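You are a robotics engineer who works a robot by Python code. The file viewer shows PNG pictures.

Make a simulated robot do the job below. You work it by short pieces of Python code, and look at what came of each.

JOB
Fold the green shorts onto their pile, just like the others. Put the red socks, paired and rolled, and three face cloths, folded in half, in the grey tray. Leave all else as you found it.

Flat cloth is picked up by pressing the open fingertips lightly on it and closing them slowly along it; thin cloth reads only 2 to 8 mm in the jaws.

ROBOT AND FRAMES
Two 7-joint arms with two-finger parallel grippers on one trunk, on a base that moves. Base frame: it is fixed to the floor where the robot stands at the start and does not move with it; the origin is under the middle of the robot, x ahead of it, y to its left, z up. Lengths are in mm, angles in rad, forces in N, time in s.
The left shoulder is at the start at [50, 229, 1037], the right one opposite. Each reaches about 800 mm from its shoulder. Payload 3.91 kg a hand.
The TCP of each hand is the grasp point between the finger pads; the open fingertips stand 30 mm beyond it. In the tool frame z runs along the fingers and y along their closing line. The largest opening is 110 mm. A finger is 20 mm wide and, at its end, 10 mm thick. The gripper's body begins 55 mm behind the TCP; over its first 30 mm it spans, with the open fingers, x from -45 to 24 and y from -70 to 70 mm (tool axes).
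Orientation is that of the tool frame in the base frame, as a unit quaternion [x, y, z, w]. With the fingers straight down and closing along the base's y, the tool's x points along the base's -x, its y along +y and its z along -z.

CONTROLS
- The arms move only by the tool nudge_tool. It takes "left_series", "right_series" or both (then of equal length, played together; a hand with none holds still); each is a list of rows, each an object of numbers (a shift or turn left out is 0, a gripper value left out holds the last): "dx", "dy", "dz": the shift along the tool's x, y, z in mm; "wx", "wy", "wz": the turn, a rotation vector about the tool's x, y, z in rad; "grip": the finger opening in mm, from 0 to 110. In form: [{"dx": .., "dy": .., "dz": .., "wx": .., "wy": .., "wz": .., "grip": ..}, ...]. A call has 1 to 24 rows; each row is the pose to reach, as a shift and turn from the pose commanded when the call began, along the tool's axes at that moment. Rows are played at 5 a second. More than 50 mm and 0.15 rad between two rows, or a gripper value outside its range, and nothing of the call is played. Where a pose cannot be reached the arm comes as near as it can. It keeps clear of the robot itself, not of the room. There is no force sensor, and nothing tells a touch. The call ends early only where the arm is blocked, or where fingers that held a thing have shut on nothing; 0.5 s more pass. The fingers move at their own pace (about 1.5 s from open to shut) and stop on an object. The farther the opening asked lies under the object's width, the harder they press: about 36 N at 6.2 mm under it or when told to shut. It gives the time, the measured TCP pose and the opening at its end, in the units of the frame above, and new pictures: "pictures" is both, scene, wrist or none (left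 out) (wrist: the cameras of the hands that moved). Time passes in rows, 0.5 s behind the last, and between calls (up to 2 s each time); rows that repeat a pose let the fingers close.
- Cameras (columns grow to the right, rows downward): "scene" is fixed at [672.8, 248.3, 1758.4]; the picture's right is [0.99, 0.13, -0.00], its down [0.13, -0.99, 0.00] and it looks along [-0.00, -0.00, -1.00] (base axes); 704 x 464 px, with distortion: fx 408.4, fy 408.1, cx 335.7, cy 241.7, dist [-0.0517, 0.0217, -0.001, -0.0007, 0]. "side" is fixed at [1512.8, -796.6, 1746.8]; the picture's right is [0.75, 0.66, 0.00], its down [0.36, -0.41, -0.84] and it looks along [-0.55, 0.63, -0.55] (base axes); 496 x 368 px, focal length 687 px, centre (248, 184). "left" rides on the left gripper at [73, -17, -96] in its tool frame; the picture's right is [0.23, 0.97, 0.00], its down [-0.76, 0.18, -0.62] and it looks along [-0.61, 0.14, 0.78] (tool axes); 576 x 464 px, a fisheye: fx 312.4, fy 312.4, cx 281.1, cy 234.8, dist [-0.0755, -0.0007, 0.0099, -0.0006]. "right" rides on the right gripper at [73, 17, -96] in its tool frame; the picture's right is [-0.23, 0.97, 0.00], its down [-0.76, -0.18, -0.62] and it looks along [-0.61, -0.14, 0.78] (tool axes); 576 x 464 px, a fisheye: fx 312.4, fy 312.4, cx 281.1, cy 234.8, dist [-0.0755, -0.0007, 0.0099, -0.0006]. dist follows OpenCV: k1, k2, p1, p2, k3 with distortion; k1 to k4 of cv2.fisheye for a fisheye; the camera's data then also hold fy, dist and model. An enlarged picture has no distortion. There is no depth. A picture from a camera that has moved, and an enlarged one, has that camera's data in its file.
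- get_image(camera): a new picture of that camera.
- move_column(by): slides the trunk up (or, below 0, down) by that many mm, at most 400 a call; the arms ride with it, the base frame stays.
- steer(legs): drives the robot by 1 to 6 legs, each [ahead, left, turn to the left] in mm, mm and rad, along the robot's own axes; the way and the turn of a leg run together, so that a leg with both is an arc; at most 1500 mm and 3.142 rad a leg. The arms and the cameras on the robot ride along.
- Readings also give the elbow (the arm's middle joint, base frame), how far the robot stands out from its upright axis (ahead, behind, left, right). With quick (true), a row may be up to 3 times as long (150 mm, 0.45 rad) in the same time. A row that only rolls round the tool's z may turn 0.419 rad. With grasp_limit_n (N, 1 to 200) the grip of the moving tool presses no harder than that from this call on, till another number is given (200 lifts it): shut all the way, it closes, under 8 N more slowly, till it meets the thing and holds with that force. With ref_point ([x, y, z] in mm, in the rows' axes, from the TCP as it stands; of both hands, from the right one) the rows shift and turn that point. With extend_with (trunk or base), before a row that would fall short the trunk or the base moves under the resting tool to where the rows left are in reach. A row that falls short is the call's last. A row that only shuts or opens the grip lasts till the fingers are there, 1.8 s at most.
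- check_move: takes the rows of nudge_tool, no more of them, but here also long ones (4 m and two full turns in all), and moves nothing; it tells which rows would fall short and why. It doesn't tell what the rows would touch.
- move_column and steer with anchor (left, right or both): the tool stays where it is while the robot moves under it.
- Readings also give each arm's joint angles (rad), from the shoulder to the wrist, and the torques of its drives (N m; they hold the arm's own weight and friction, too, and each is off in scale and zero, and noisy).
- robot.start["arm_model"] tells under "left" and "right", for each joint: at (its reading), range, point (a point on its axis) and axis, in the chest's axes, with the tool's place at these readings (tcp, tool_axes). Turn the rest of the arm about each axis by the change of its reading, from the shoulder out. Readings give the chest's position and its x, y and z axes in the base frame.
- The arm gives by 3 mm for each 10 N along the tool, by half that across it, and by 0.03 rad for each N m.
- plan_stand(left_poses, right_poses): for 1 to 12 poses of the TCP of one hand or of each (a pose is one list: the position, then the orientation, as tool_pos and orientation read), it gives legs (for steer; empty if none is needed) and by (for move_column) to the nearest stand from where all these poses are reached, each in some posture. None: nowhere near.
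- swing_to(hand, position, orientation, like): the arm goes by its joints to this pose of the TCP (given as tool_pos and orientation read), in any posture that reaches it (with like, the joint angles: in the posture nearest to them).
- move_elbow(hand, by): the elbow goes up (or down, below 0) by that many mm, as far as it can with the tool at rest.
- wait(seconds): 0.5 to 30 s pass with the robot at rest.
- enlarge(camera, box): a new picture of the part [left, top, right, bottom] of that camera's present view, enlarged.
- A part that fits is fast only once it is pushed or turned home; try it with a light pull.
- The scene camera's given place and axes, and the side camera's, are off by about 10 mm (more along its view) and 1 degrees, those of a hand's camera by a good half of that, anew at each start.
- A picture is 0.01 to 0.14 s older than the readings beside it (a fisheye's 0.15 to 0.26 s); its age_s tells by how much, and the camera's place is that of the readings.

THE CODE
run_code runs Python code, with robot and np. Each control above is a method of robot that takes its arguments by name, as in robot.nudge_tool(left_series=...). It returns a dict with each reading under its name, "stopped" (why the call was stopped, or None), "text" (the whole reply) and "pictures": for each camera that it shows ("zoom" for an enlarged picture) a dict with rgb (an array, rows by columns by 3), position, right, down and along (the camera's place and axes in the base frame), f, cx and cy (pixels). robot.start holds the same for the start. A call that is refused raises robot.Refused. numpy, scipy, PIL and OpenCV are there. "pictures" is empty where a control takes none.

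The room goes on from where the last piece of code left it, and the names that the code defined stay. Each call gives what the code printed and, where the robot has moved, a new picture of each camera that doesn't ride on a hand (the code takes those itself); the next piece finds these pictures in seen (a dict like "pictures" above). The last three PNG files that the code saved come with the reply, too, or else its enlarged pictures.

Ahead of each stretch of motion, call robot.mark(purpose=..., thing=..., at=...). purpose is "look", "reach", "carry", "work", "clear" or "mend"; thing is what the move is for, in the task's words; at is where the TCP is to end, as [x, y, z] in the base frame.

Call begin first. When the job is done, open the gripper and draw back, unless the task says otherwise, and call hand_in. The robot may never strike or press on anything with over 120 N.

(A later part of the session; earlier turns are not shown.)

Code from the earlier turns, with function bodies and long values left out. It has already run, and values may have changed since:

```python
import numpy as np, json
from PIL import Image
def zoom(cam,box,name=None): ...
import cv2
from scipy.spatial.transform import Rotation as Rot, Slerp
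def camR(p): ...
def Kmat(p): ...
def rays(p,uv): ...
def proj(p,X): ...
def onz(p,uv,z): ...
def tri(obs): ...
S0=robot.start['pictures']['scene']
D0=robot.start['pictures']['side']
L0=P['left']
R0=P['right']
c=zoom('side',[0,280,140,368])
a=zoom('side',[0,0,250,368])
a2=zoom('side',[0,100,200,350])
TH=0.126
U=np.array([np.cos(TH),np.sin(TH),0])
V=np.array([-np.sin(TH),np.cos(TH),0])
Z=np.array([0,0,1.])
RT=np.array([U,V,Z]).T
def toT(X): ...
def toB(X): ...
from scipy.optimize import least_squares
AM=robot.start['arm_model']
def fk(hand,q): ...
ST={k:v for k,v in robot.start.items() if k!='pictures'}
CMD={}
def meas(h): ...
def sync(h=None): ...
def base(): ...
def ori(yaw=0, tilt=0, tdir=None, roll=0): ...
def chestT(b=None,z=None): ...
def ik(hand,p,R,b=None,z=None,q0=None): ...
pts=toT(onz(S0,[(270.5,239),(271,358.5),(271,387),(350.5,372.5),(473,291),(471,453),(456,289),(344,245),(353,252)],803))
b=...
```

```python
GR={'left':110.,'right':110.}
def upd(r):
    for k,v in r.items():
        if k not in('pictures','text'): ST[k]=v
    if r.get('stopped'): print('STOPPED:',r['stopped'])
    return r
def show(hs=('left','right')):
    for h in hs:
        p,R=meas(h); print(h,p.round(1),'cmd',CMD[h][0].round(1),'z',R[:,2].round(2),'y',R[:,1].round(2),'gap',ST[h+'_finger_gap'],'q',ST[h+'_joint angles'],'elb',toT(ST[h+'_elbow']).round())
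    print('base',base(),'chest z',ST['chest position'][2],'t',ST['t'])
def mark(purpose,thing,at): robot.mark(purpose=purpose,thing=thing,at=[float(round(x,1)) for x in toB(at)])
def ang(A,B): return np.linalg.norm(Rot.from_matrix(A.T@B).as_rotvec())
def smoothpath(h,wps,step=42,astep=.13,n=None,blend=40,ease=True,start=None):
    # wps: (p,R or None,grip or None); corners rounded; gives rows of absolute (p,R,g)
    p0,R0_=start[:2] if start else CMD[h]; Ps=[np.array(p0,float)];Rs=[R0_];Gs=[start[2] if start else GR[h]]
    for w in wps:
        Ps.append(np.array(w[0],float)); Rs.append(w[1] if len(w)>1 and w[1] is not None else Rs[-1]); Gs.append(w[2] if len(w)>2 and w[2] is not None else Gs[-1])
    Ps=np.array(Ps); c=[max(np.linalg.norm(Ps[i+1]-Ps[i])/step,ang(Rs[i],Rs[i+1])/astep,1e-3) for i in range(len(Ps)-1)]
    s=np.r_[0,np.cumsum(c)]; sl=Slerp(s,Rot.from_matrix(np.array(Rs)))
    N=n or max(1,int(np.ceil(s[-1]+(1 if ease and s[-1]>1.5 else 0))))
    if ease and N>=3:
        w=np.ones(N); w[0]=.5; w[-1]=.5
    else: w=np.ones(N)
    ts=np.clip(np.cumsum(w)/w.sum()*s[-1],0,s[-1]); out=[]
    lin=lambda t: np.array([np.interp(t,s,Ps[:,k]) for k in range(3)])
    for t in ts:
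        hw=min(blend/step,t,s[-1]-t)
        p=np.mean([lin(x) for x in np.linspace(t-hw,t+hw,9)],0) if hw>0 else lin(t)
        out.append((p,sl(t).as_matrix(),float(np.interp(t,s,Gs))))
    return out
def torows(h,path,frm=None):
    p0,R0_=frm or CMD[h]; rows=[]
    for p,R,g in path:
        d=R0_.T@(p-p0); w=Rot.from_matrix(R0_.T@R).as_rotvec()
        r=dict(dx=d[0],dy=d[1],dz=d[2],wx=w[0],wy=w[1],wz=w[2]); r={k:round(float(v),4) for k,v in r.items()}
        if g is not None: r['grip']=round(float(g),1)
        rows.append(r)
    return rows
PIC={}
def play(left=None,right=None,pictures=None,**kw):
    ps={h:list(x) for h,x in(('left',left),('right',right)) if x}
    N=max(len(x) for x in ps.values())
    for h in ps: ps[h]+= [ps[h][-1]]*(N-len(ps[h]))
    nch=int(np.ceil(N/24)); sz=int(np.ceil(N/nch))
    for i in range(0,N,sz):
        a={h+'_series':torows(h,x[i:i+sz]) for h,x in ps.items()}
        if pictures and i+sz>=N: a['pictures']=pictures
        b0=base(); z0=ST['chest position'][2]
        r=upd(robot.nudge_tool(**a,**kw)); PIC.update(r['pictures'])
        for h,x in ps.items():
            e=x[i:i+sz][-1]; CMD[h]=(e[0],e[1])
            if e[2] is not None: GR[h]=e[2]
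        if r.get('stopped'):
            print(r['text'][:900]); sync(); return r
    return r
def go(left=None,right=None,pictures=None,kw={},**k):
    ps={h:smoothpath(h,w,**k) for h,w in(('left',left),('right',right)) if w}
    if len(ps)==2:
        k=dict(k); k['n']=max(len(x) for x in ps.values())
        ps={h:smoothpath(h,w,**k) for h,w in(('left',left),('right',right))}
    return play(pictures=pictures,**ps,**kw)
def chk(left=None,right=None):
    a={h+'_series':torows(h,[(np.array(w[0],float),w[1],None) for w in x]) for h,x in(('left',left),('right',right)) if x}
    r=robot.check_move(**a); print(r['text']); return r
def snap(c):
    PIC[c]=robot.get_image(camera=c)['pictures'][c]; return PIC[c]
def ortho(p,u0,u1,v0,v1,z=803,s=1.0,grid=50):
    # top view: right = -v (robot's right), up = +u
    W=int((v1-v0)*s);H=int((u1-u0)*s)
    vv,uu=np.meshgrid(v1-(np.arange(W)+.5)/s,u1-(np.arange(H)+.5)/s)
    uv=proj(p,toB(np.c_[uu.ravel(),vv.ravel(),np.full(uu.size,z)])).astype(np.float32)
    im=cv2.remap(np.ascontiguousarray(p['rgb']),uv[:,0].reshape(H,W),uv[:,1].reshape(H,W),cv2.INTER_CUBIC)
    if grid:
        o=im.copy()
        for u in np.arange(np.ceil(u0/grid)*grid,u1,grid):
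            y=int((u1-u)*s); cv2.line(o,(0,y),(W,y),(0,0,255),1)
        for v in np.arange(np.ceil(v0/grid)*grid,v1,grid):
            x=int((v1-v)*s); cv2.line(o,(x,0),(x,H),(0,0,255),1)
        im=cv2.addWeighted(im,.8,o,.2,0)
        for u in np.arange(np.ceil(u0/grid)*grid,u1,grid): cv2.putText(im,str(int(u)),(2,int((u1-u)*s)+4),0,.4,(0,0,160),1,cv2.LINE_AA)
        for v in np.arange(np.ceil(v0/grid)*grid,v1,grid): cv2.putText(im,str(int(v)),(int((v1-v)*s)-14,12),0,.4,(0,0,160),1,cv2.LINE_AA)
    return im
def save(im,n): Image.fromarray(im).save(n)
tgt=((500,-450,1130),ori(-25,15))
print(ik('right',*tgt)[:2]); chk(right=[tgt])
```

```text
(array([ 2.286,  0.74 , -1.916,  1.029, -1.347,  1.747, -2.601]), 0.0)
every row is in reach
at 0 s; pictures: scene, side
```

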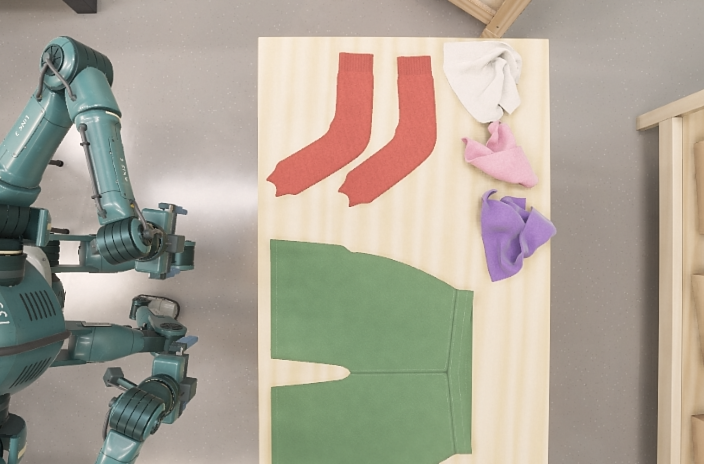

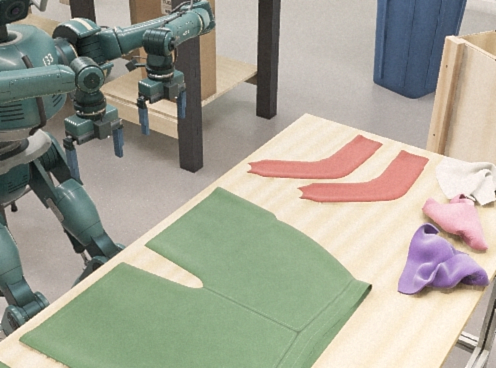

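```python
mark('look','pile of shorts and grey tray',tgt[0])
r=go(right=[tgt]); show()
p=snap('right'); R1=p
save(cv2.resize(p['rgb'][::-1,::-1],None,fx=2,fy=2,interpolation=cv2.INTER_CUBIC),'a.png')
save(ortho(p,480,1250,-950,-250,810,1.3),'b.png')
```

```text
left [382.4 168.4 961.8] cmd [382.5 168.3 961.9] z [ 0.01  0.   -1.  ] y [0.13 0.99 0.  ] gap 110.0 q [1.96, 0.998, -1.606, 2.138, 1.902, -1.702, 1.154] elb [ 279.  447. 1106.]
right [ 500.  -450.1 1129.9] cmd [ 500. -450. 1130.] z [ 0.23 -0.11 -0.97] y [ 0.42  0.91 -0.  ] gap 110.0 q [2.251, 0.745, -1.845, 1.023, -1.395, 1.775, -2.599] elb [ 186. -452. 1184.]
base [-1.906  2.459 -0.13 ] chest z 1036.8 t 2.7
at 3 s; pictures: scene, side, a.png, b.png
```

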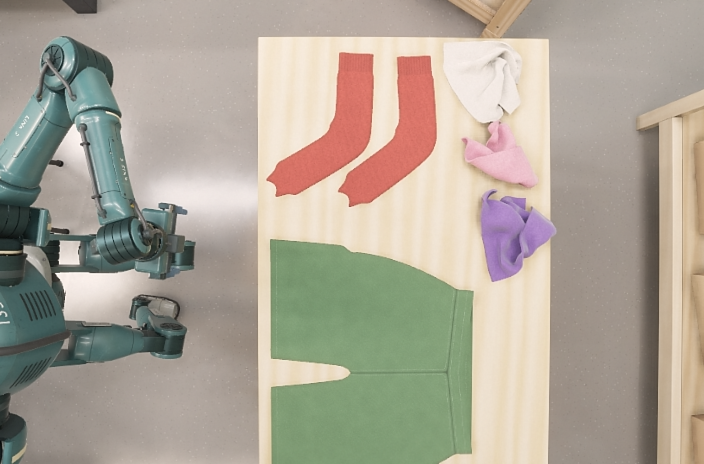

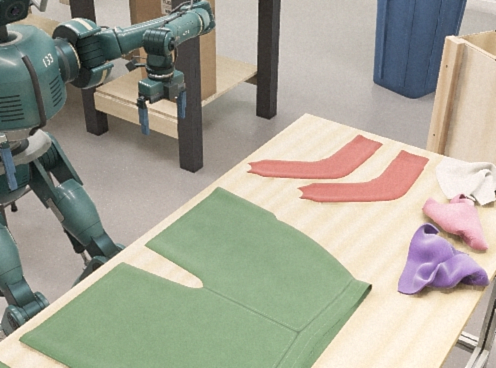

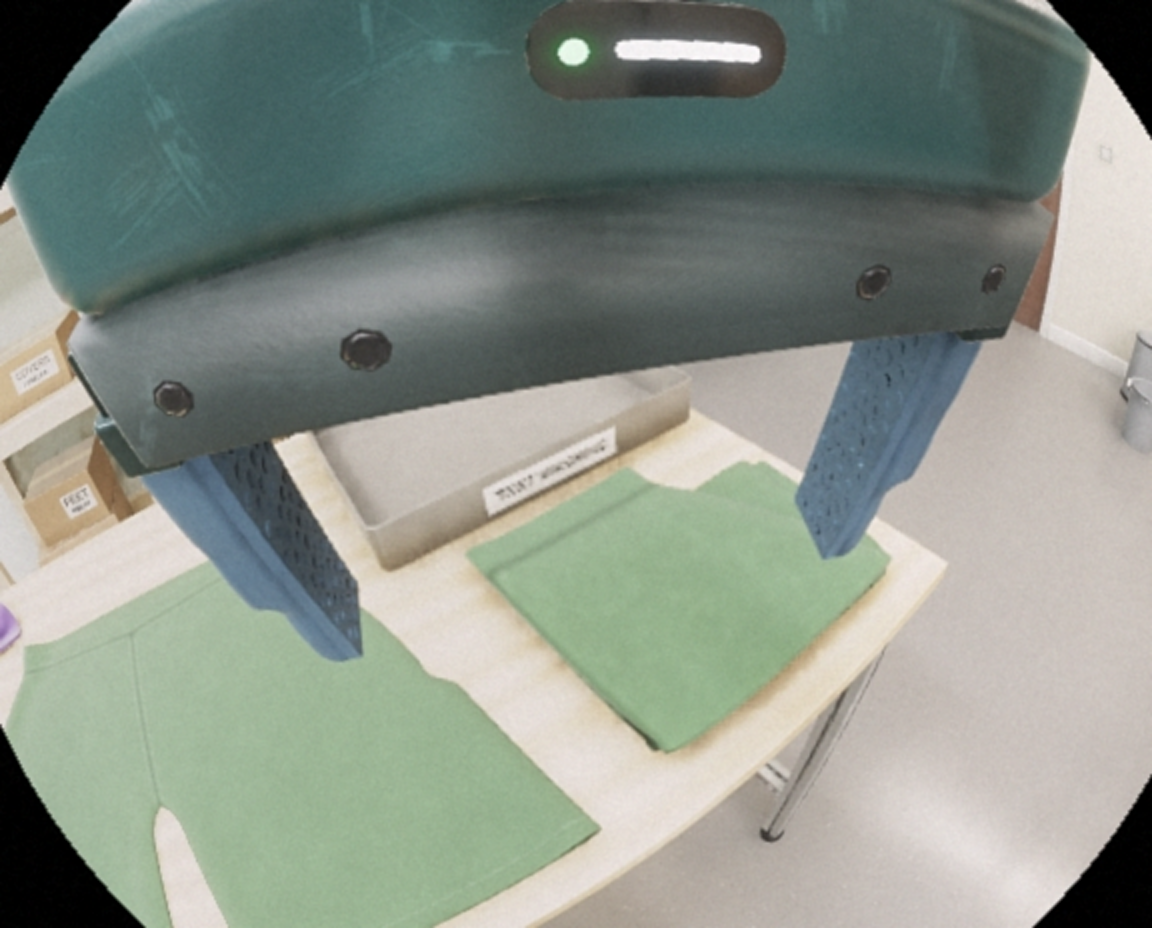

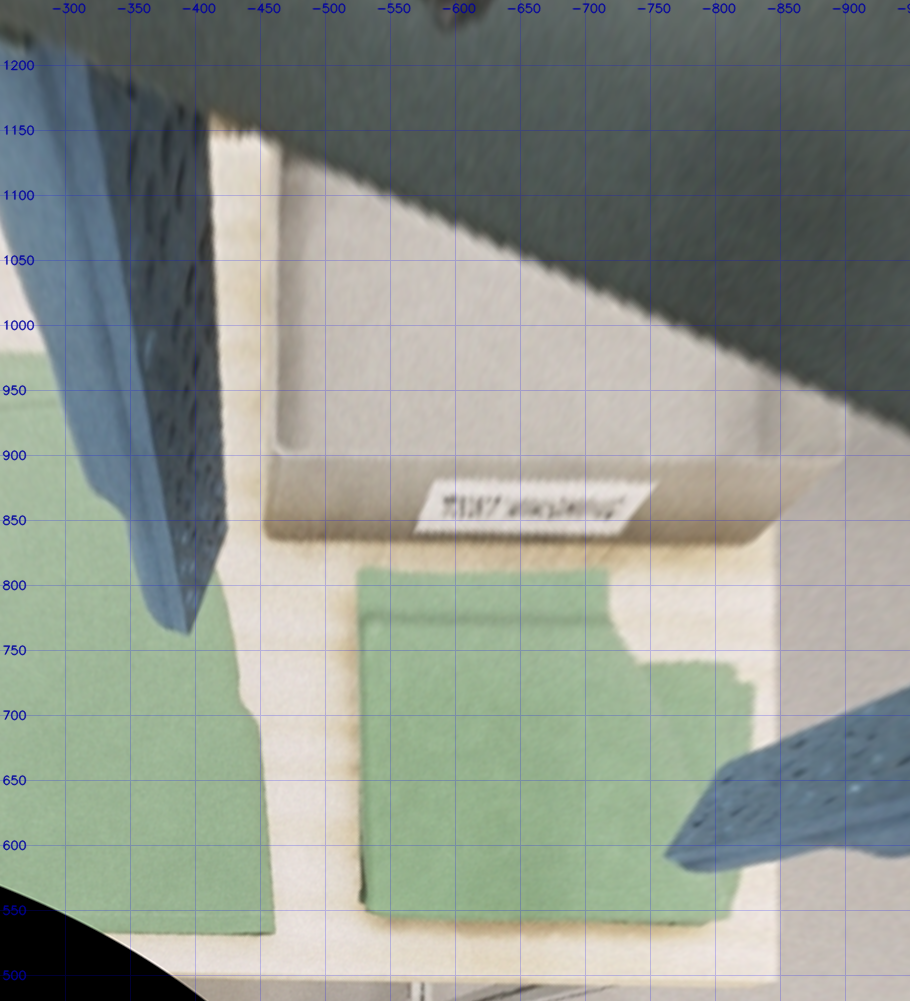

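```python
def zoomT(cam,pts,pad=5):
    p=PIC.get(cam) if cam in('left','right') else {'scene':S0,'side':D0}[cam]
    uv=proj(p,toB(np.array(pts,float))); H,W=p['rgb'].shape[:2]
    box=[int(max(0,uv[:,0].min()-pad)),int(max(0,uv[:,1].min()-pad)),int(min(W,uv[:,0].max()+pad)),int(min(H,uv[:,1].max()+pad))]
    return zoom(cam,box)
def flip(p,s=2): return cv2.resize(p['rgb'][::-1,::-1],None,fx=s,fy=s,interpolation=cv2.INTER_CUBIC)
Zp=zoomT('right',[(530,-510,810),(530,-850,810),(830,-510,810),(780,-850,810)],3); save(flip(Zp),'a.png')
Zp2=zoomT('right',[(530,-510,810),(530,-620,810),(650,-510,810)],3); save(flip(Zp2),'b.png')
Zp3=zoomT('right',[(700,-700,810),(700,-850,810),(870,-560,810),(870,-850,850)],3); save(flip(Zp3),'c.png')
```

```text
at 3 s; pictures: a.png, b.png, c.png
```

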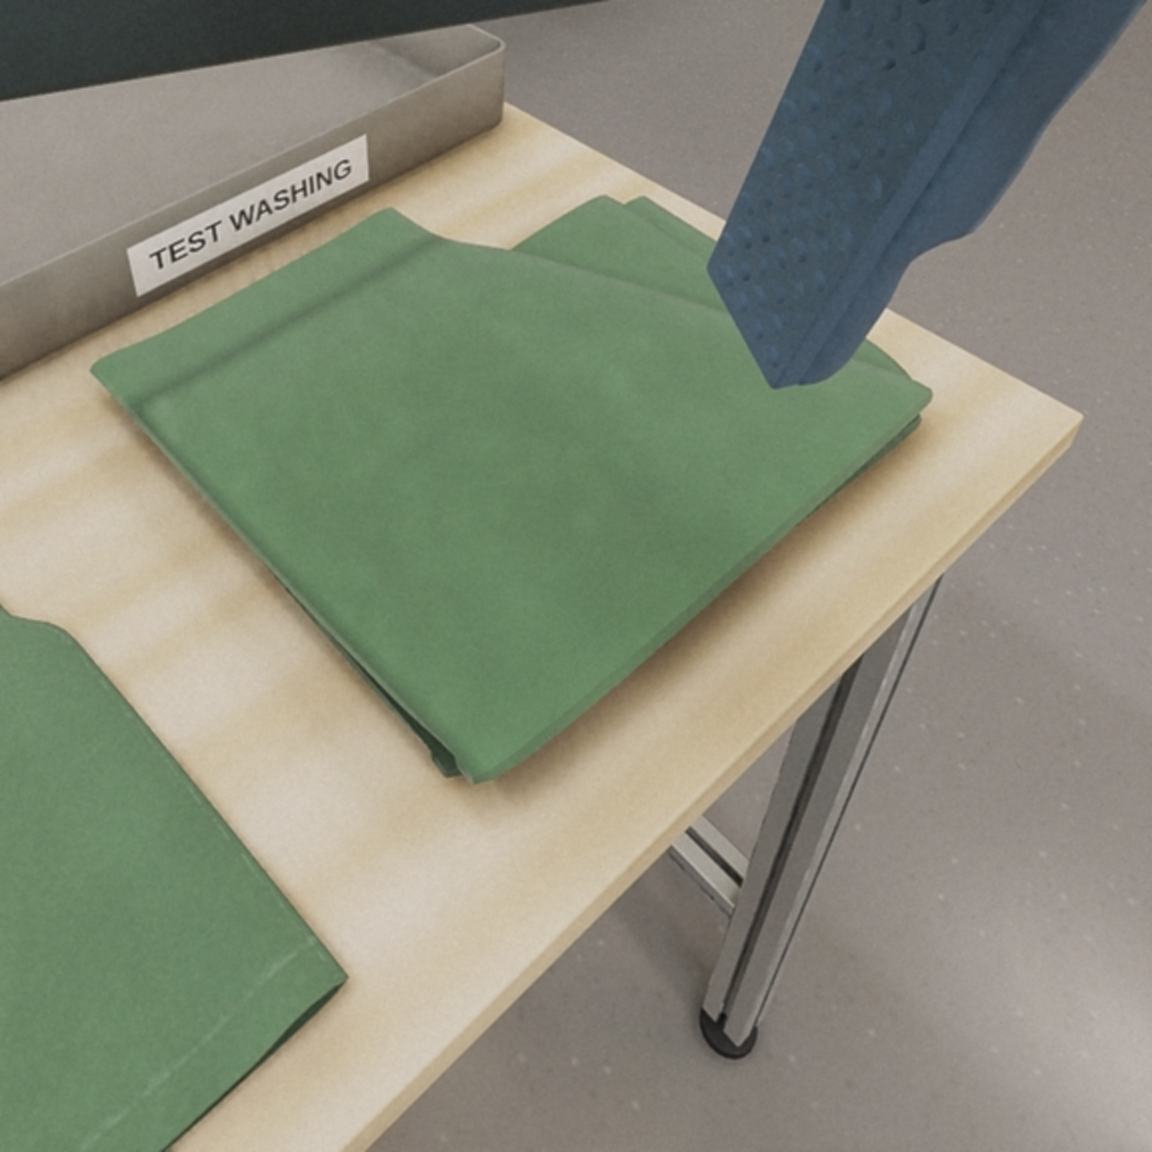

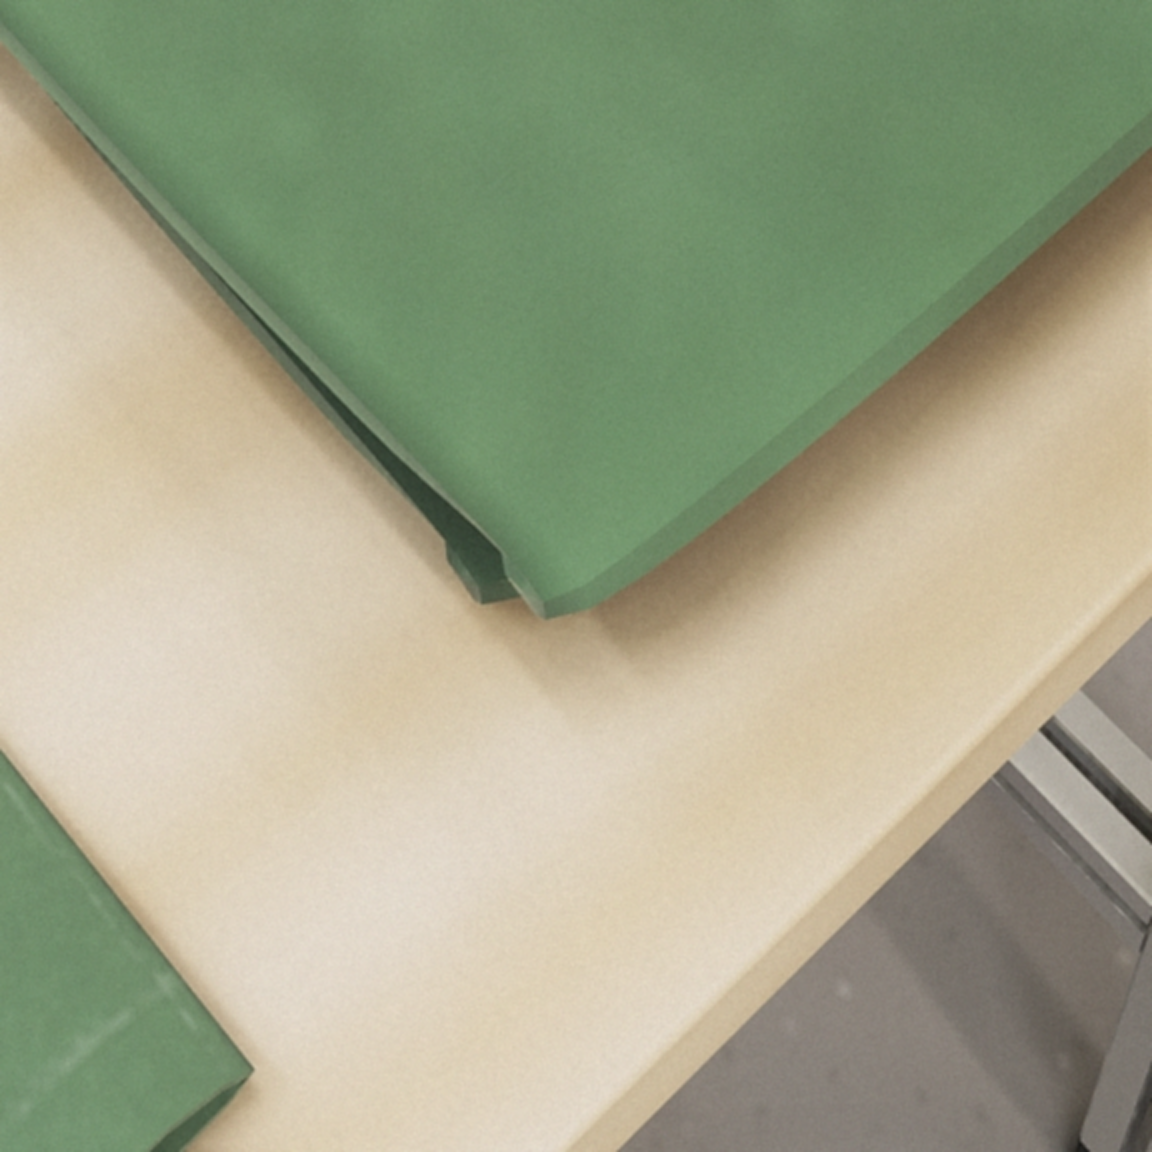

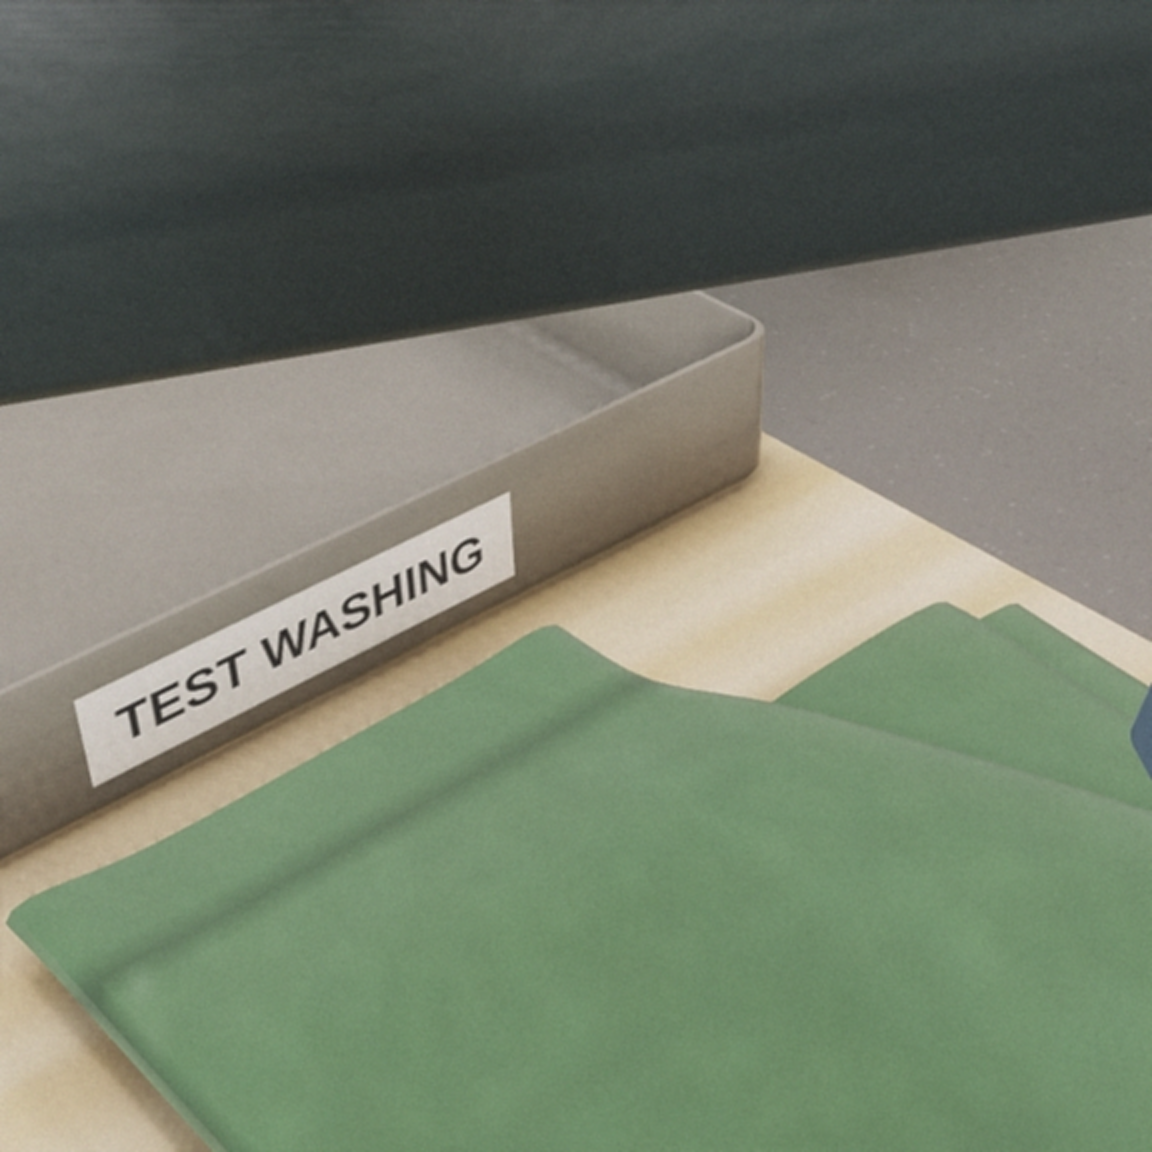

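```python
V_={'S0':S0,'D0':D0,'L0':L0,'R0':R0,'R1':R1}
obs={'A':{'S0':(258,37),'D0':(306,113),'L0':(546.5,260.5)},
'B':{'S0':(270.5,239),'D0':(219,187),'L0':(266.5,264),'R0':(516,167)},
'C':{'S0':(271,358.5),'D0':(145,245),'L0':(60.5,240),'R0':(305,225)},
'D':{'S0':(271,387),'D0':(123,263),'L0':(29,235),'R0':(248.5,242)},
'E':{'D0':(19,341),'R0':(23,317),'R1':(275.5,49)},
'F':{'S0':(350.5,372.5),'D0':(203,286),'R1':(494.5,60)},
'G':{'S0':(473,291),'D0':(372,285),'R1':(562,140.5)},
'H':{'S0':(447.5,371.5),'D0':(298,332),'R1':(509,147)},
'I':{'R0':(7,303),'R1':(102,181)},
'J':{'L0':(45,107),'R0':(123,160),'R1':(189.5,46)},
'K':{'L0':(397,118),'R0':(467,49)},
'M':{'S0':(266,179),'D0':(247,163),'L0':(386,265),'R0':(573,142)},
'N':{'S0':(276,196),'D0':(247,171),'L0':(350,276)},
'O':{'S0':(349,206),'D0':(299,197),'R0':(548,233)},
}
def sheet(items,r=8,s=9,cols=9):
    tiles=[]
    for name,p,uv in items:
        M=np.array([[1/s,0,uv[0]-r],[0,1/s,uv[1]-r]])
        t=cv2.warpAffine(np.ascontiguousarray(p['rgb']),M,(2*r*s,2*r*s),flags=cv2.INTER_CUBIC|cv2.WARP_INVERSE_MAP)
        c=r*s
        for k in range(-r,r+1,2):
            cv2.circle(t,(c+k*s,c),1,(0,0,255),-1); cv2.circle(t,(c,c+k*s),1,(0,0,255),-1)
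        cv2.putText(t,name,(2,12),0,.45,(255,0,0),1,cv2.LINE_AA); t[-1]=0;t[:,-1]=0; tiles.append(t)
    while len(tiles)%cols: tiles.append(tiles[0]*0)
    return np.vstack([np.hstack(tiles[i:i+cols]) for i in range(0,len(tiles),cols)])
save(sheet([(k+' '+c,V_[c],uv) for k,o in obs.items() for c,uv in o.items()]),'a.png')
```

```text
at 3 s; pictures: a.png
```

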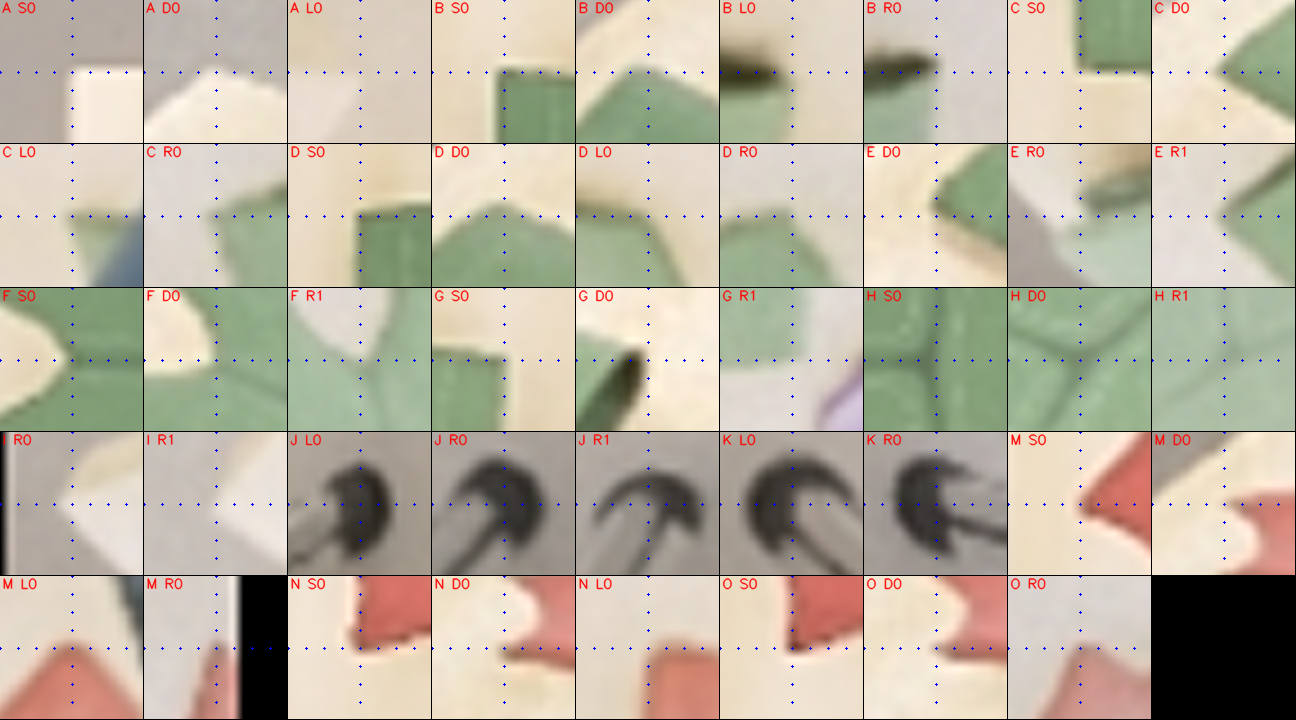

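```python
obs={'A':{'S0':(257.5,36.6),'D0':(305.7,112.3),'L0':(546.5,260.2)},
'B':{'S0':(269.8,238.6),'D0':(218.3,186),'L0':(266,264),'R0':(516.2,166.5)},
'C':{'S0':(270.6,358.4),'D0':(144.5,244.7),'L0':(59.7,239.7),'R0':(304.5,224.8)},
'D':{'S0':(270.6,386.6),'D0':(122.3,261.6),'L0':(28.7,235),'R0':(248.3,241.3)},
'E':{'D0':(18.5,339.8),'R0':(23,316),'R1':(274.8,49)},
'F':{'S0':(350.2,372.4),'D0':(202.7,286.3),'R1':(495.2,61.3)},
'G':{'S0':(473.2,290.7),'D0':(371.5,284.2),'R1':(563.3,141)},
'H':{'S0':(447,371.7),'D0':(297.8,331.8),'R1':(509.3,147)},
'I':{'R0':(5.7,303),'R1':(101.8,181.3)},
'J':{'L0':(44,107.6),'R0':(122.4,160.2),'R1':(189.3,48)},
'K':{'L0':(397.5,118.6),'R0':(467,49.7)},
'M':{'S0':(266,179),'D0':(246.5,162.7),'L0':(385.7,264.6),'R0':(573,141.5)},
'N':{'S0':(276,196.3),'D0':(246.5,171.4),'L0':(350,275.8)},
'O':{'S0':(349,206.4),'D0':(298.7,197.2),'R0':(548.2,232.7)},
}
CAMOF={'S0':'scene','D0':'side','L0':'left','R0':'right','R1':'right'}
def corr(p,x):
    q=dict(p); R=camR(p); R2=R@Rot.from_rotvec(x[3:6]).as_matrix()
    q['position']=np.array(p['position'])+R@x[:3]; q['right'],q['down'],q['along']=R2.T; return q
KNOWN=[]
ZPR={'A':0,'I':0,'B':4,'C':3,'D':3,'E':4,'F':3,'G':5,'H':5,'M':4,'N':4,'O':4}
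def bundle(zt=None):
    global CAL,PTS
    cams=['scene','side','left','right']; hv=[v for v in V_ if CAMOF[v] in('left','right')]; names=list(obs)
    X0=np.array([tri([(V_[c],uv) for c,uv in obs[k].items()])[0] for k in names])
    def un(x):
        C={c:x[6*i:6*i+6] for i,c in enumerate(cams)}; E={v:x[24+6*i:30+6*i] for i,v in enumerate(hv)}
        return C,E,x[24+6*len(hv):-1].reshape(-1,3),x[-1]
    def f(x):
        C,E,X,zt_=un(x); W={v:corr(V_[v],C[CAMOF[v]]+E.get(v,0)) for v in V_}; r=[]
        for k,Xk in zip(names,X):
            for c,uv in obs[k].items(): r+=list((proj(W[c],Xk)[0]-uv)/.5)
            if k in ZPR: r.append((Xk[2]-zt_-ZPR[k])/(.5 if ZPR[k]==0 else 2))
            if k in 'JK': r.append((Xk[2]-8)/6)
        for c,Xk,uv,sg in KNOWN: r+=list((proj(W[c],Xk)[0]-uv)/sg)
        for c in cams: r+=list(C[c]/(np.array([7,7,12,.011,.011,.011])*(1 if c in cams[:2] else .55)))
        for v in hv: r+=list(E[v]/np.array([2,2,2,.003,.003,.003]))
        if zt: r.append((zt_-zt)/1.)
        return np.array(r)
    s=least_squares(f,np.r_[np.zeros(24+6*len(hv)),X0.ravel(),800],loss='soft_l1',x_scale='jac')
    C,E,X,z=un(s.x); CAL=C; PTS=dict(zip(names,toT(X)))
    print('cost',s.cost,'table z',z); [print(c,C[c][:3],np.degrees(C[c][3:])) for c in C]; [print(k,v.round(1)) for k,v in PTS.items()]
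bundle()
def cal(c,p): return corr(p,CAL[c])
a=zoom('side',[120,70,200,150]); b=zoom('scene',[140,190,210,290]); ZA,ZB=a,b
def marks(p,pts,s=2):
    im=cv2.resize(p['rgb'],None,fx=s,fy=s,interpolation=cv2.INTER_CUBIC)
    for uv in proj(p,toB(pts)): cv2.circle(im,(int((uv[0]+.5)*s),int((uv[1]+.5)*s)),3,(255,0,0),-1)
    return im
def tips(h):
    p,R=meas(h); g=ST[h+'_finger_gap']/2
    return np.array([p+R@np.array([x,s*y,30]) for s in(-1,1) for y in(g,g+10) for x in(-10,10)])
save(marks(cal('side',a),tips('left')),'a.png'); save(marks(cal('scene',b),tips('left')),'b.png'); save(marks(cal('left',snap('left')),tips('left')),'c.png')
```

```text
cost 267.45179068555825 table z 799.400865755798
scene [-0.245 -0.218  2.287] [0.278 0.243 0.764]
side [-0.34  -2.05   3.065] [-0.046  0.463  0.484]
left [-0.661 -2.393  2.547] [0.155 0.54  0.043]
right [1.348 2.958 1.055] [0.002 0.755 0.241]
A [520.6 652.3 799.4]
B [546.3 170.8 806.8]
C [ 543.3 -108.3  803.1]
D [ 542.  -175.7  803.2]
E [ 540.5 -458.2  811.6]
F [ 730.9 -144.8  802. ]
G [1019.9   44.4  809. ]
H [ 957.7 -147.2  801. ]
I [ 509.1 -852.1  799.3]
J [ 541.8 -826.7    8.8]
K [557.1 623.1   7.8]
M [538.2 310.6 803.1]
N [561.1 271.5 802.7]
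O [719.2 270.1 783.4]
at 3 s; pictures: a.png, b.png, c.png
```

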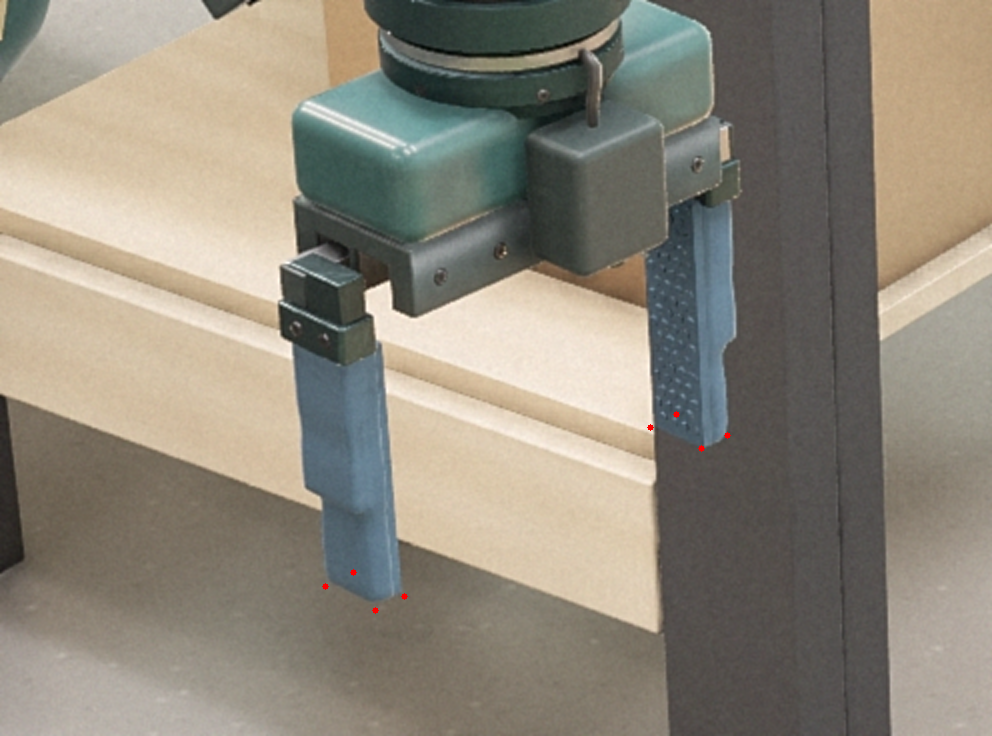

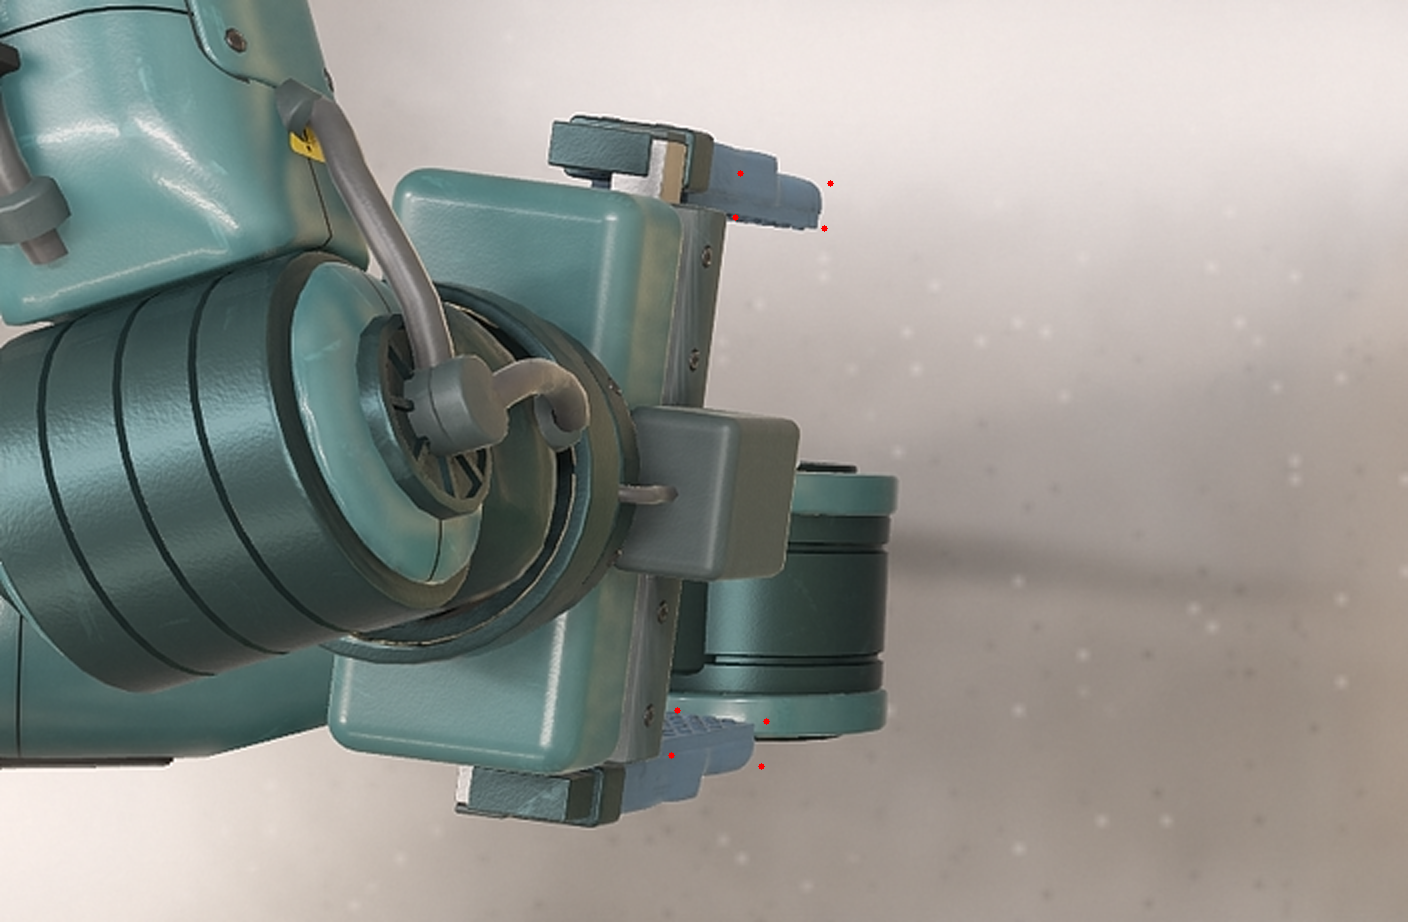

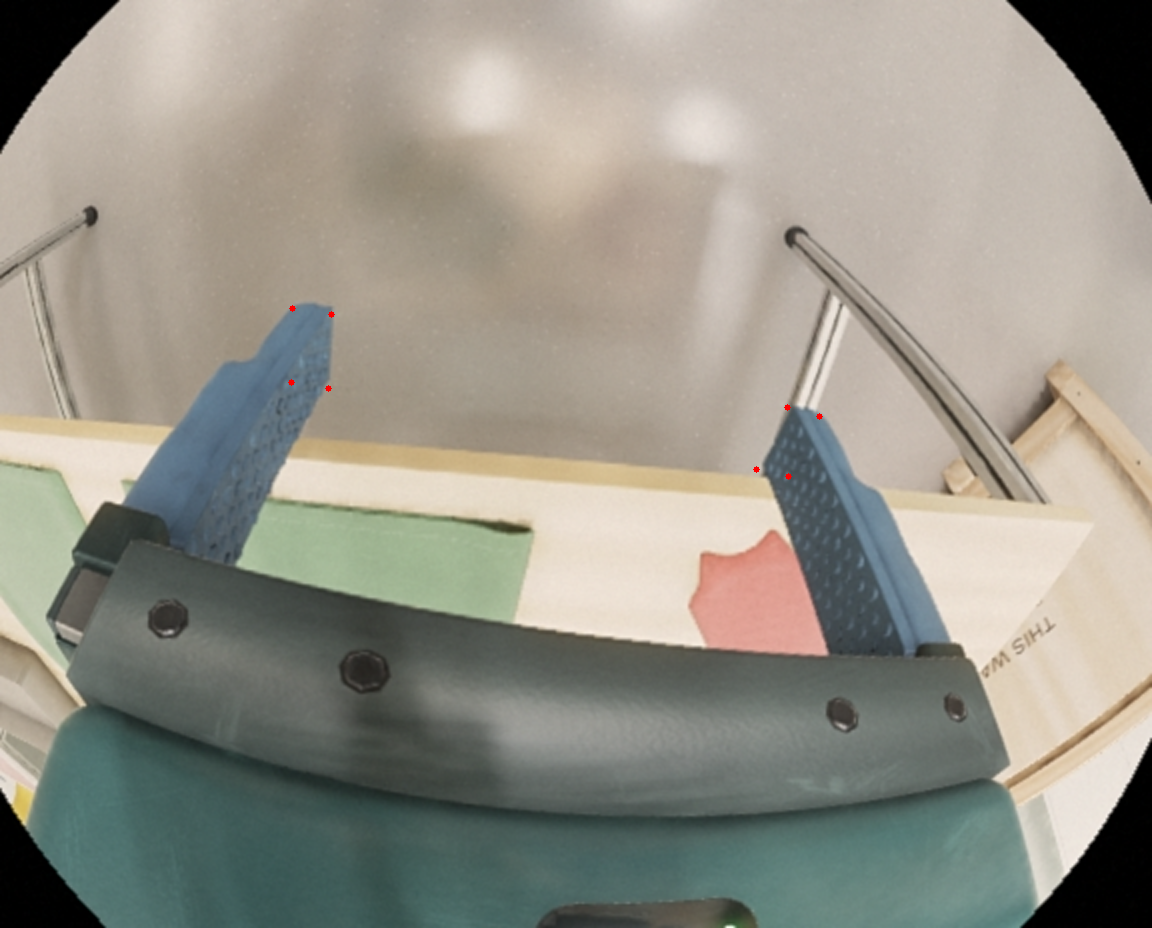

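```python
del obs['O']['R0']
ZPR.update(B=7,E=9,G=8,H=3)
bundle()
e=PTS['A']-PTS['I']; TH=TH-np.arctan2(e[0],e[1]); print(TH)
U=np.array([np.cos(TH),np.sin(TH),0]);V=np.array([-np.sin(TH),np.cos(TH),0]);RT=np.array([U,V,Z]).T
sync(); bundle()
def snap(c):
    PIC[c]=robot.get_image(camera=c)['pictures'][c]; return cal(c,PIC[c])
def zT(cam,pts,pad=3):
    if cam in('left','right'): snap(cam)
    return cal(cam,zoomT(cam,pts,pad))
def top(u0,u1,v0,v1,z=803,s=2,name='a.png',grid=50):
    p=zT('scene',[(u,v,z) for u in(u0,u1) for v in(v0,v1)])
    im=ortho(p,u0,u1,v0,v1,z,s,grid); 
    if name: save(im,name)
    return p
top(500,1230,-380,680,s=1.3)
save(ortho(cal('right',Zp),480,900,-900,-420,830,2.2),'b.png')
```

```text
cost 201.31975281022014 table z 799.3064058437141
scene [0.274 2.36  2.075] [0.459 0.201 0.863]
side [-1.136 -1.557  5.139] [-0.009  0.495  0.549]
left [ 0.01  -2.238  2.248] [0.212 0.579 0.038]
right [2.06  2.601 0.726] [0.035 0.81  0.172]
A [520.5 654.1 799.2]
B [545.7 171.9 807.1]
C [ 542.7 -107.   803.3]
D [ 541.5 -174.4  803.4]
E [ 540.3 -457.2  812.7]
F [ 730.3 -144.1  802.2]
G [1019.2   44.3  809.5]
H [ 956.7 -146.7  800.9]
I [ 509.7 -851.2  799.2]
J [ 541.6 -826.2    8.1]
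K [554.9 624.4   8. ]
M [537.7 311.8 802.9]
N [560.8 272.6 802.6]
O [731.9 245.8 802.3]
0.11882317737116807
cost 201.31975281022014 table z 799.3064058437141
scene [0.274 2.36  2.075] [0.459 0.201 0.863]
side [-1.136 -1.557  5.139] [-0.009  0.495  0.549]
left [ 0.01  -2.238  2.248] [0.212 0.579 0.038]
right [2.06  2.601 0.726] [0.035 0.81  0.172]
A [515.8 657.9 799.2]
B [544.4 175.8 807.1]
C [ 543.5 -103.1  803.3]
D [ 542.7 -170.5  803.4]
E [ 543.5 -453.3  812.7]
F [ 731.3 -138.9  802.2]
G [1018.9   51.6  809.5]
H [ 957.8 -139.8  800.9]
I [ 515.8 -847.5  799.2]
J [ 547.5 -822.3    8.1]
K [550.4 628.4   8. ]
M [535.4 315.6 802.9]
N [558.8 276.6 802.6]
O [730.1 251.1 802.3]
at 3 s; pictures: a.png, b.png
```

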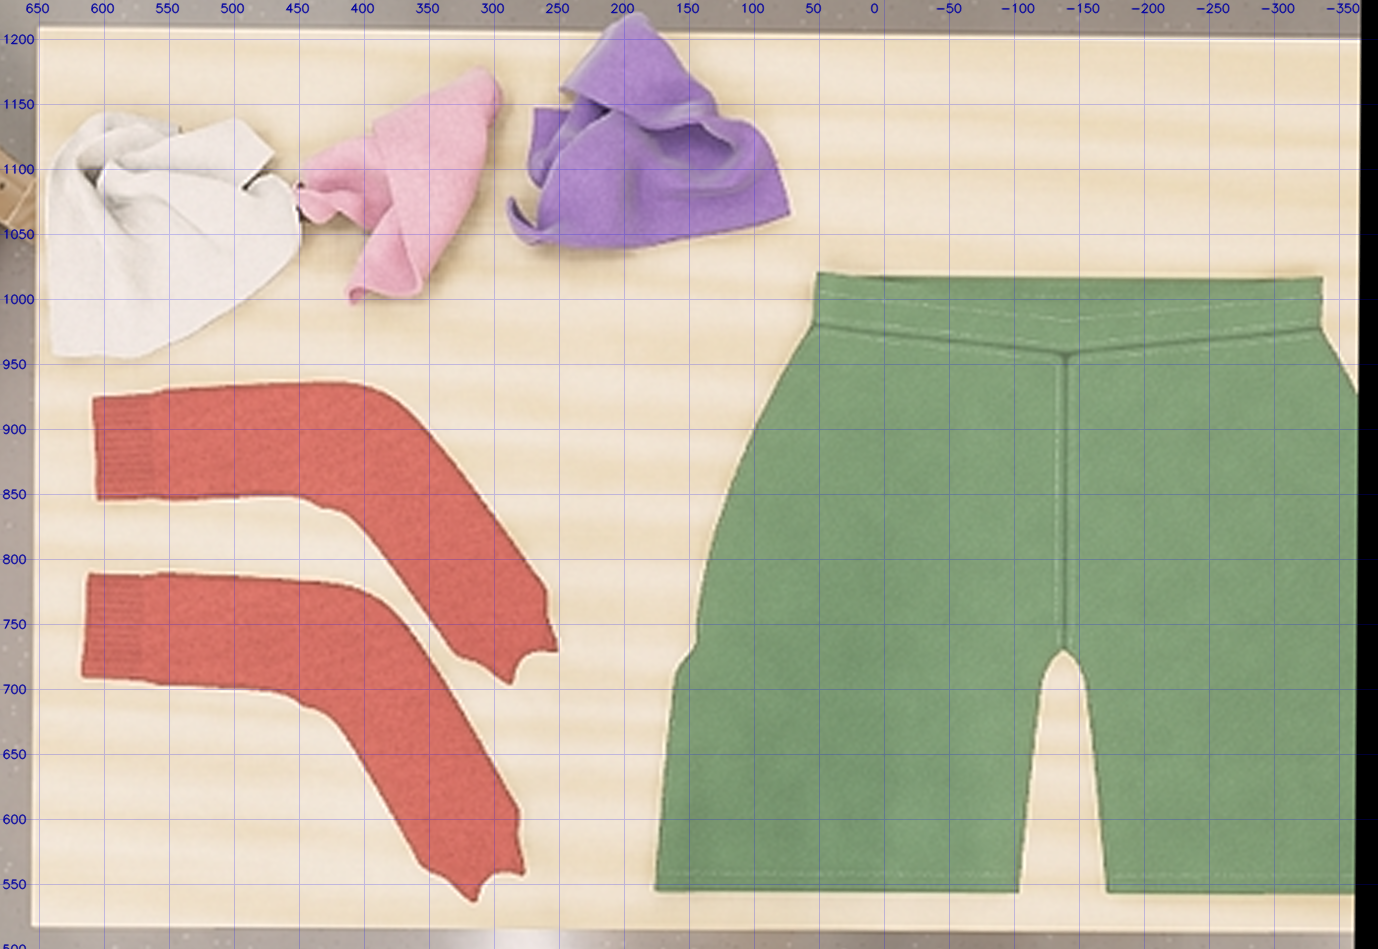

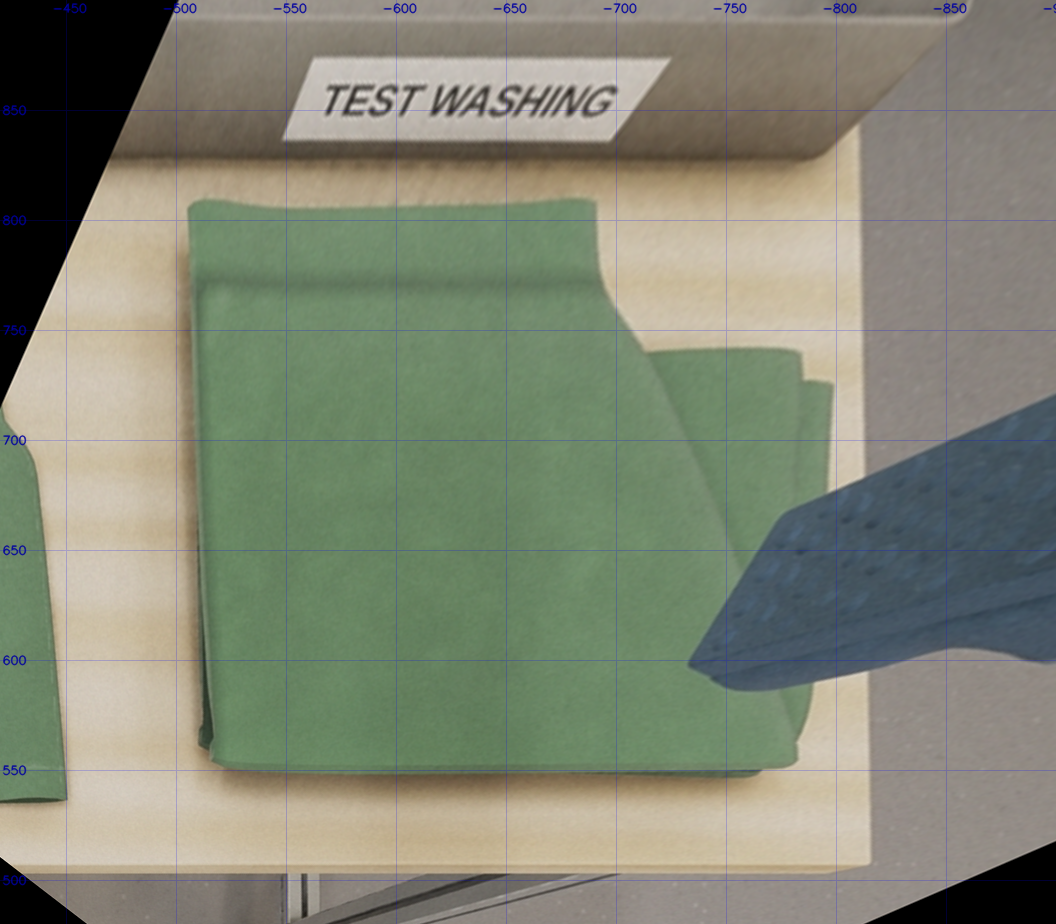

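```python
for k,o in obs.items():
    print(k,{c:(proj(cal(CAMOF[c],V_[c]),toB(PTS[k]))[0]-uv).round(1).tolist() for c,uv in o.items()})
# compare raw fisheye with its undistorted enlargement
zz=zoom('right',[200,20,400,220]); raw=robot.get_image(camera='right')['pictures']['right']
H,W=zz['rgb'].shape[:2]; xx,yy=np.meshgrid(np.arange(W),np.arange(H))
uv=proj(raw,zz['position']+500*rays(zz,np.c_[xx.ravel(),yy.ravel()])).astype(np.float32)
im=cv2.remap(np.ascontiguousarray(raw['rgb']),uv[:,0].reshape(H,W),uv[:,1].reshape(H,W),cv2.INTER_CUBIC)
g1=cv2.cvtColor(im,cv2.COLOR_RGB2GRAY);g2=cv2.cvtColor(zz['rgb'],cv2.COLOR_RGB2GRAY)
save(np.dstack([g1,g2,g2]),'a.png'); print(zz['f'],zz['cx'],zz['cy'])
zz=zoom('scene',[230,20,580,400]); raw=robot.get_image(camera='scene')['pictures']['scene']
H,W=zz['rgb'].shape[:2]; xx,yy=np.meshgrid(np.arange(W),np.arange(H))
uv=proj(raw,zz['position']+500*rays(zz,np.c_[xx.ravel(),yy.ravel()])).astype(np.float32)
im=cv2.remap(np.ascontiguousarray(raw['rgb']),uv[:,0].reshape(H,W),uv[:,1].reshape(H,W),cv2.INTER_CUBIC)
g1=cv2.cvtColor(im,cv2.COLOR_RGB2GRAY);g2=cv2.cvtColor(zz['rgb'],cv2.COLOR_RGB2GRAY)
save(cv2.resize(np.dstack([g1,g2,g2]),None,fx=2,fy=2),'b.png'); print(zz['f'],zz['cx'],zz['cy'])
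```

```text
A {'S0': [0.1, -0.1], 'D0': [-0.3, -0.2], 'L0': [0.3, -0.3]}
B {'S0': [-0.1, 0.5], 'D0': [0.4, 0.3], 'L0': [0.5, -0.5], 'R0': [0.3, -0.4]}
C {'S0': [-0.1, -0.4], 'D0': [-0.2, 0.7], 'L0': [0.2, -0.7], 'R0': [0.4, -0.3]}
D {'S0': [-0.1, -0.2], 'D0': [0.9, -0.1], 'L0': [0.7, -0.6], 'R0': [-0.6, -0.5]}
E {'D0': [-0.2, -0.4], 'R0': [65.5, -23.9], 'R1': [0.9, 1.6]}
F {'S0': [0.5, 0.1], 'D0': [-0.3, 0.2], 'R1': [1.3, -0.0]}
G {'S0': [0.3, 0.1], 'D0': [0.1, -0.1], 'R1': [0.8, -1.2]}
H {'S0': [-0.4, -0.1], 'D0': [-0.0, 0.0], 'R1': [1.2, 0.8]}
I {'R0': [-0.6, 0.1], 'R1': [1.3, 0.7]}
J {'L0': [0.6, -0.2], 'R0': [-0.6, -0.8], 'R1': [1.2, 0.7]}
K {'L0': [0.4, -0.5], 'R0': [0.3, 0.2]}
M {'S0': [-0.2, 0.4], 'D0': [0.7, -0.3], 'L0': [0.4, -1.5], 'R0': [0.3, 1.1]}
N {'S0': [-0.1, -0.3], 'D0': [-0.3, 0.2], 'L0': [0.4, -0.5]}
O {'S0': [0.2, -0.0], 'D0': [-0.2, -0.2]}
638.6 228.9 606.0
483.0 266.9 268.7
at 3 s; pictures: a.png, b.png
```

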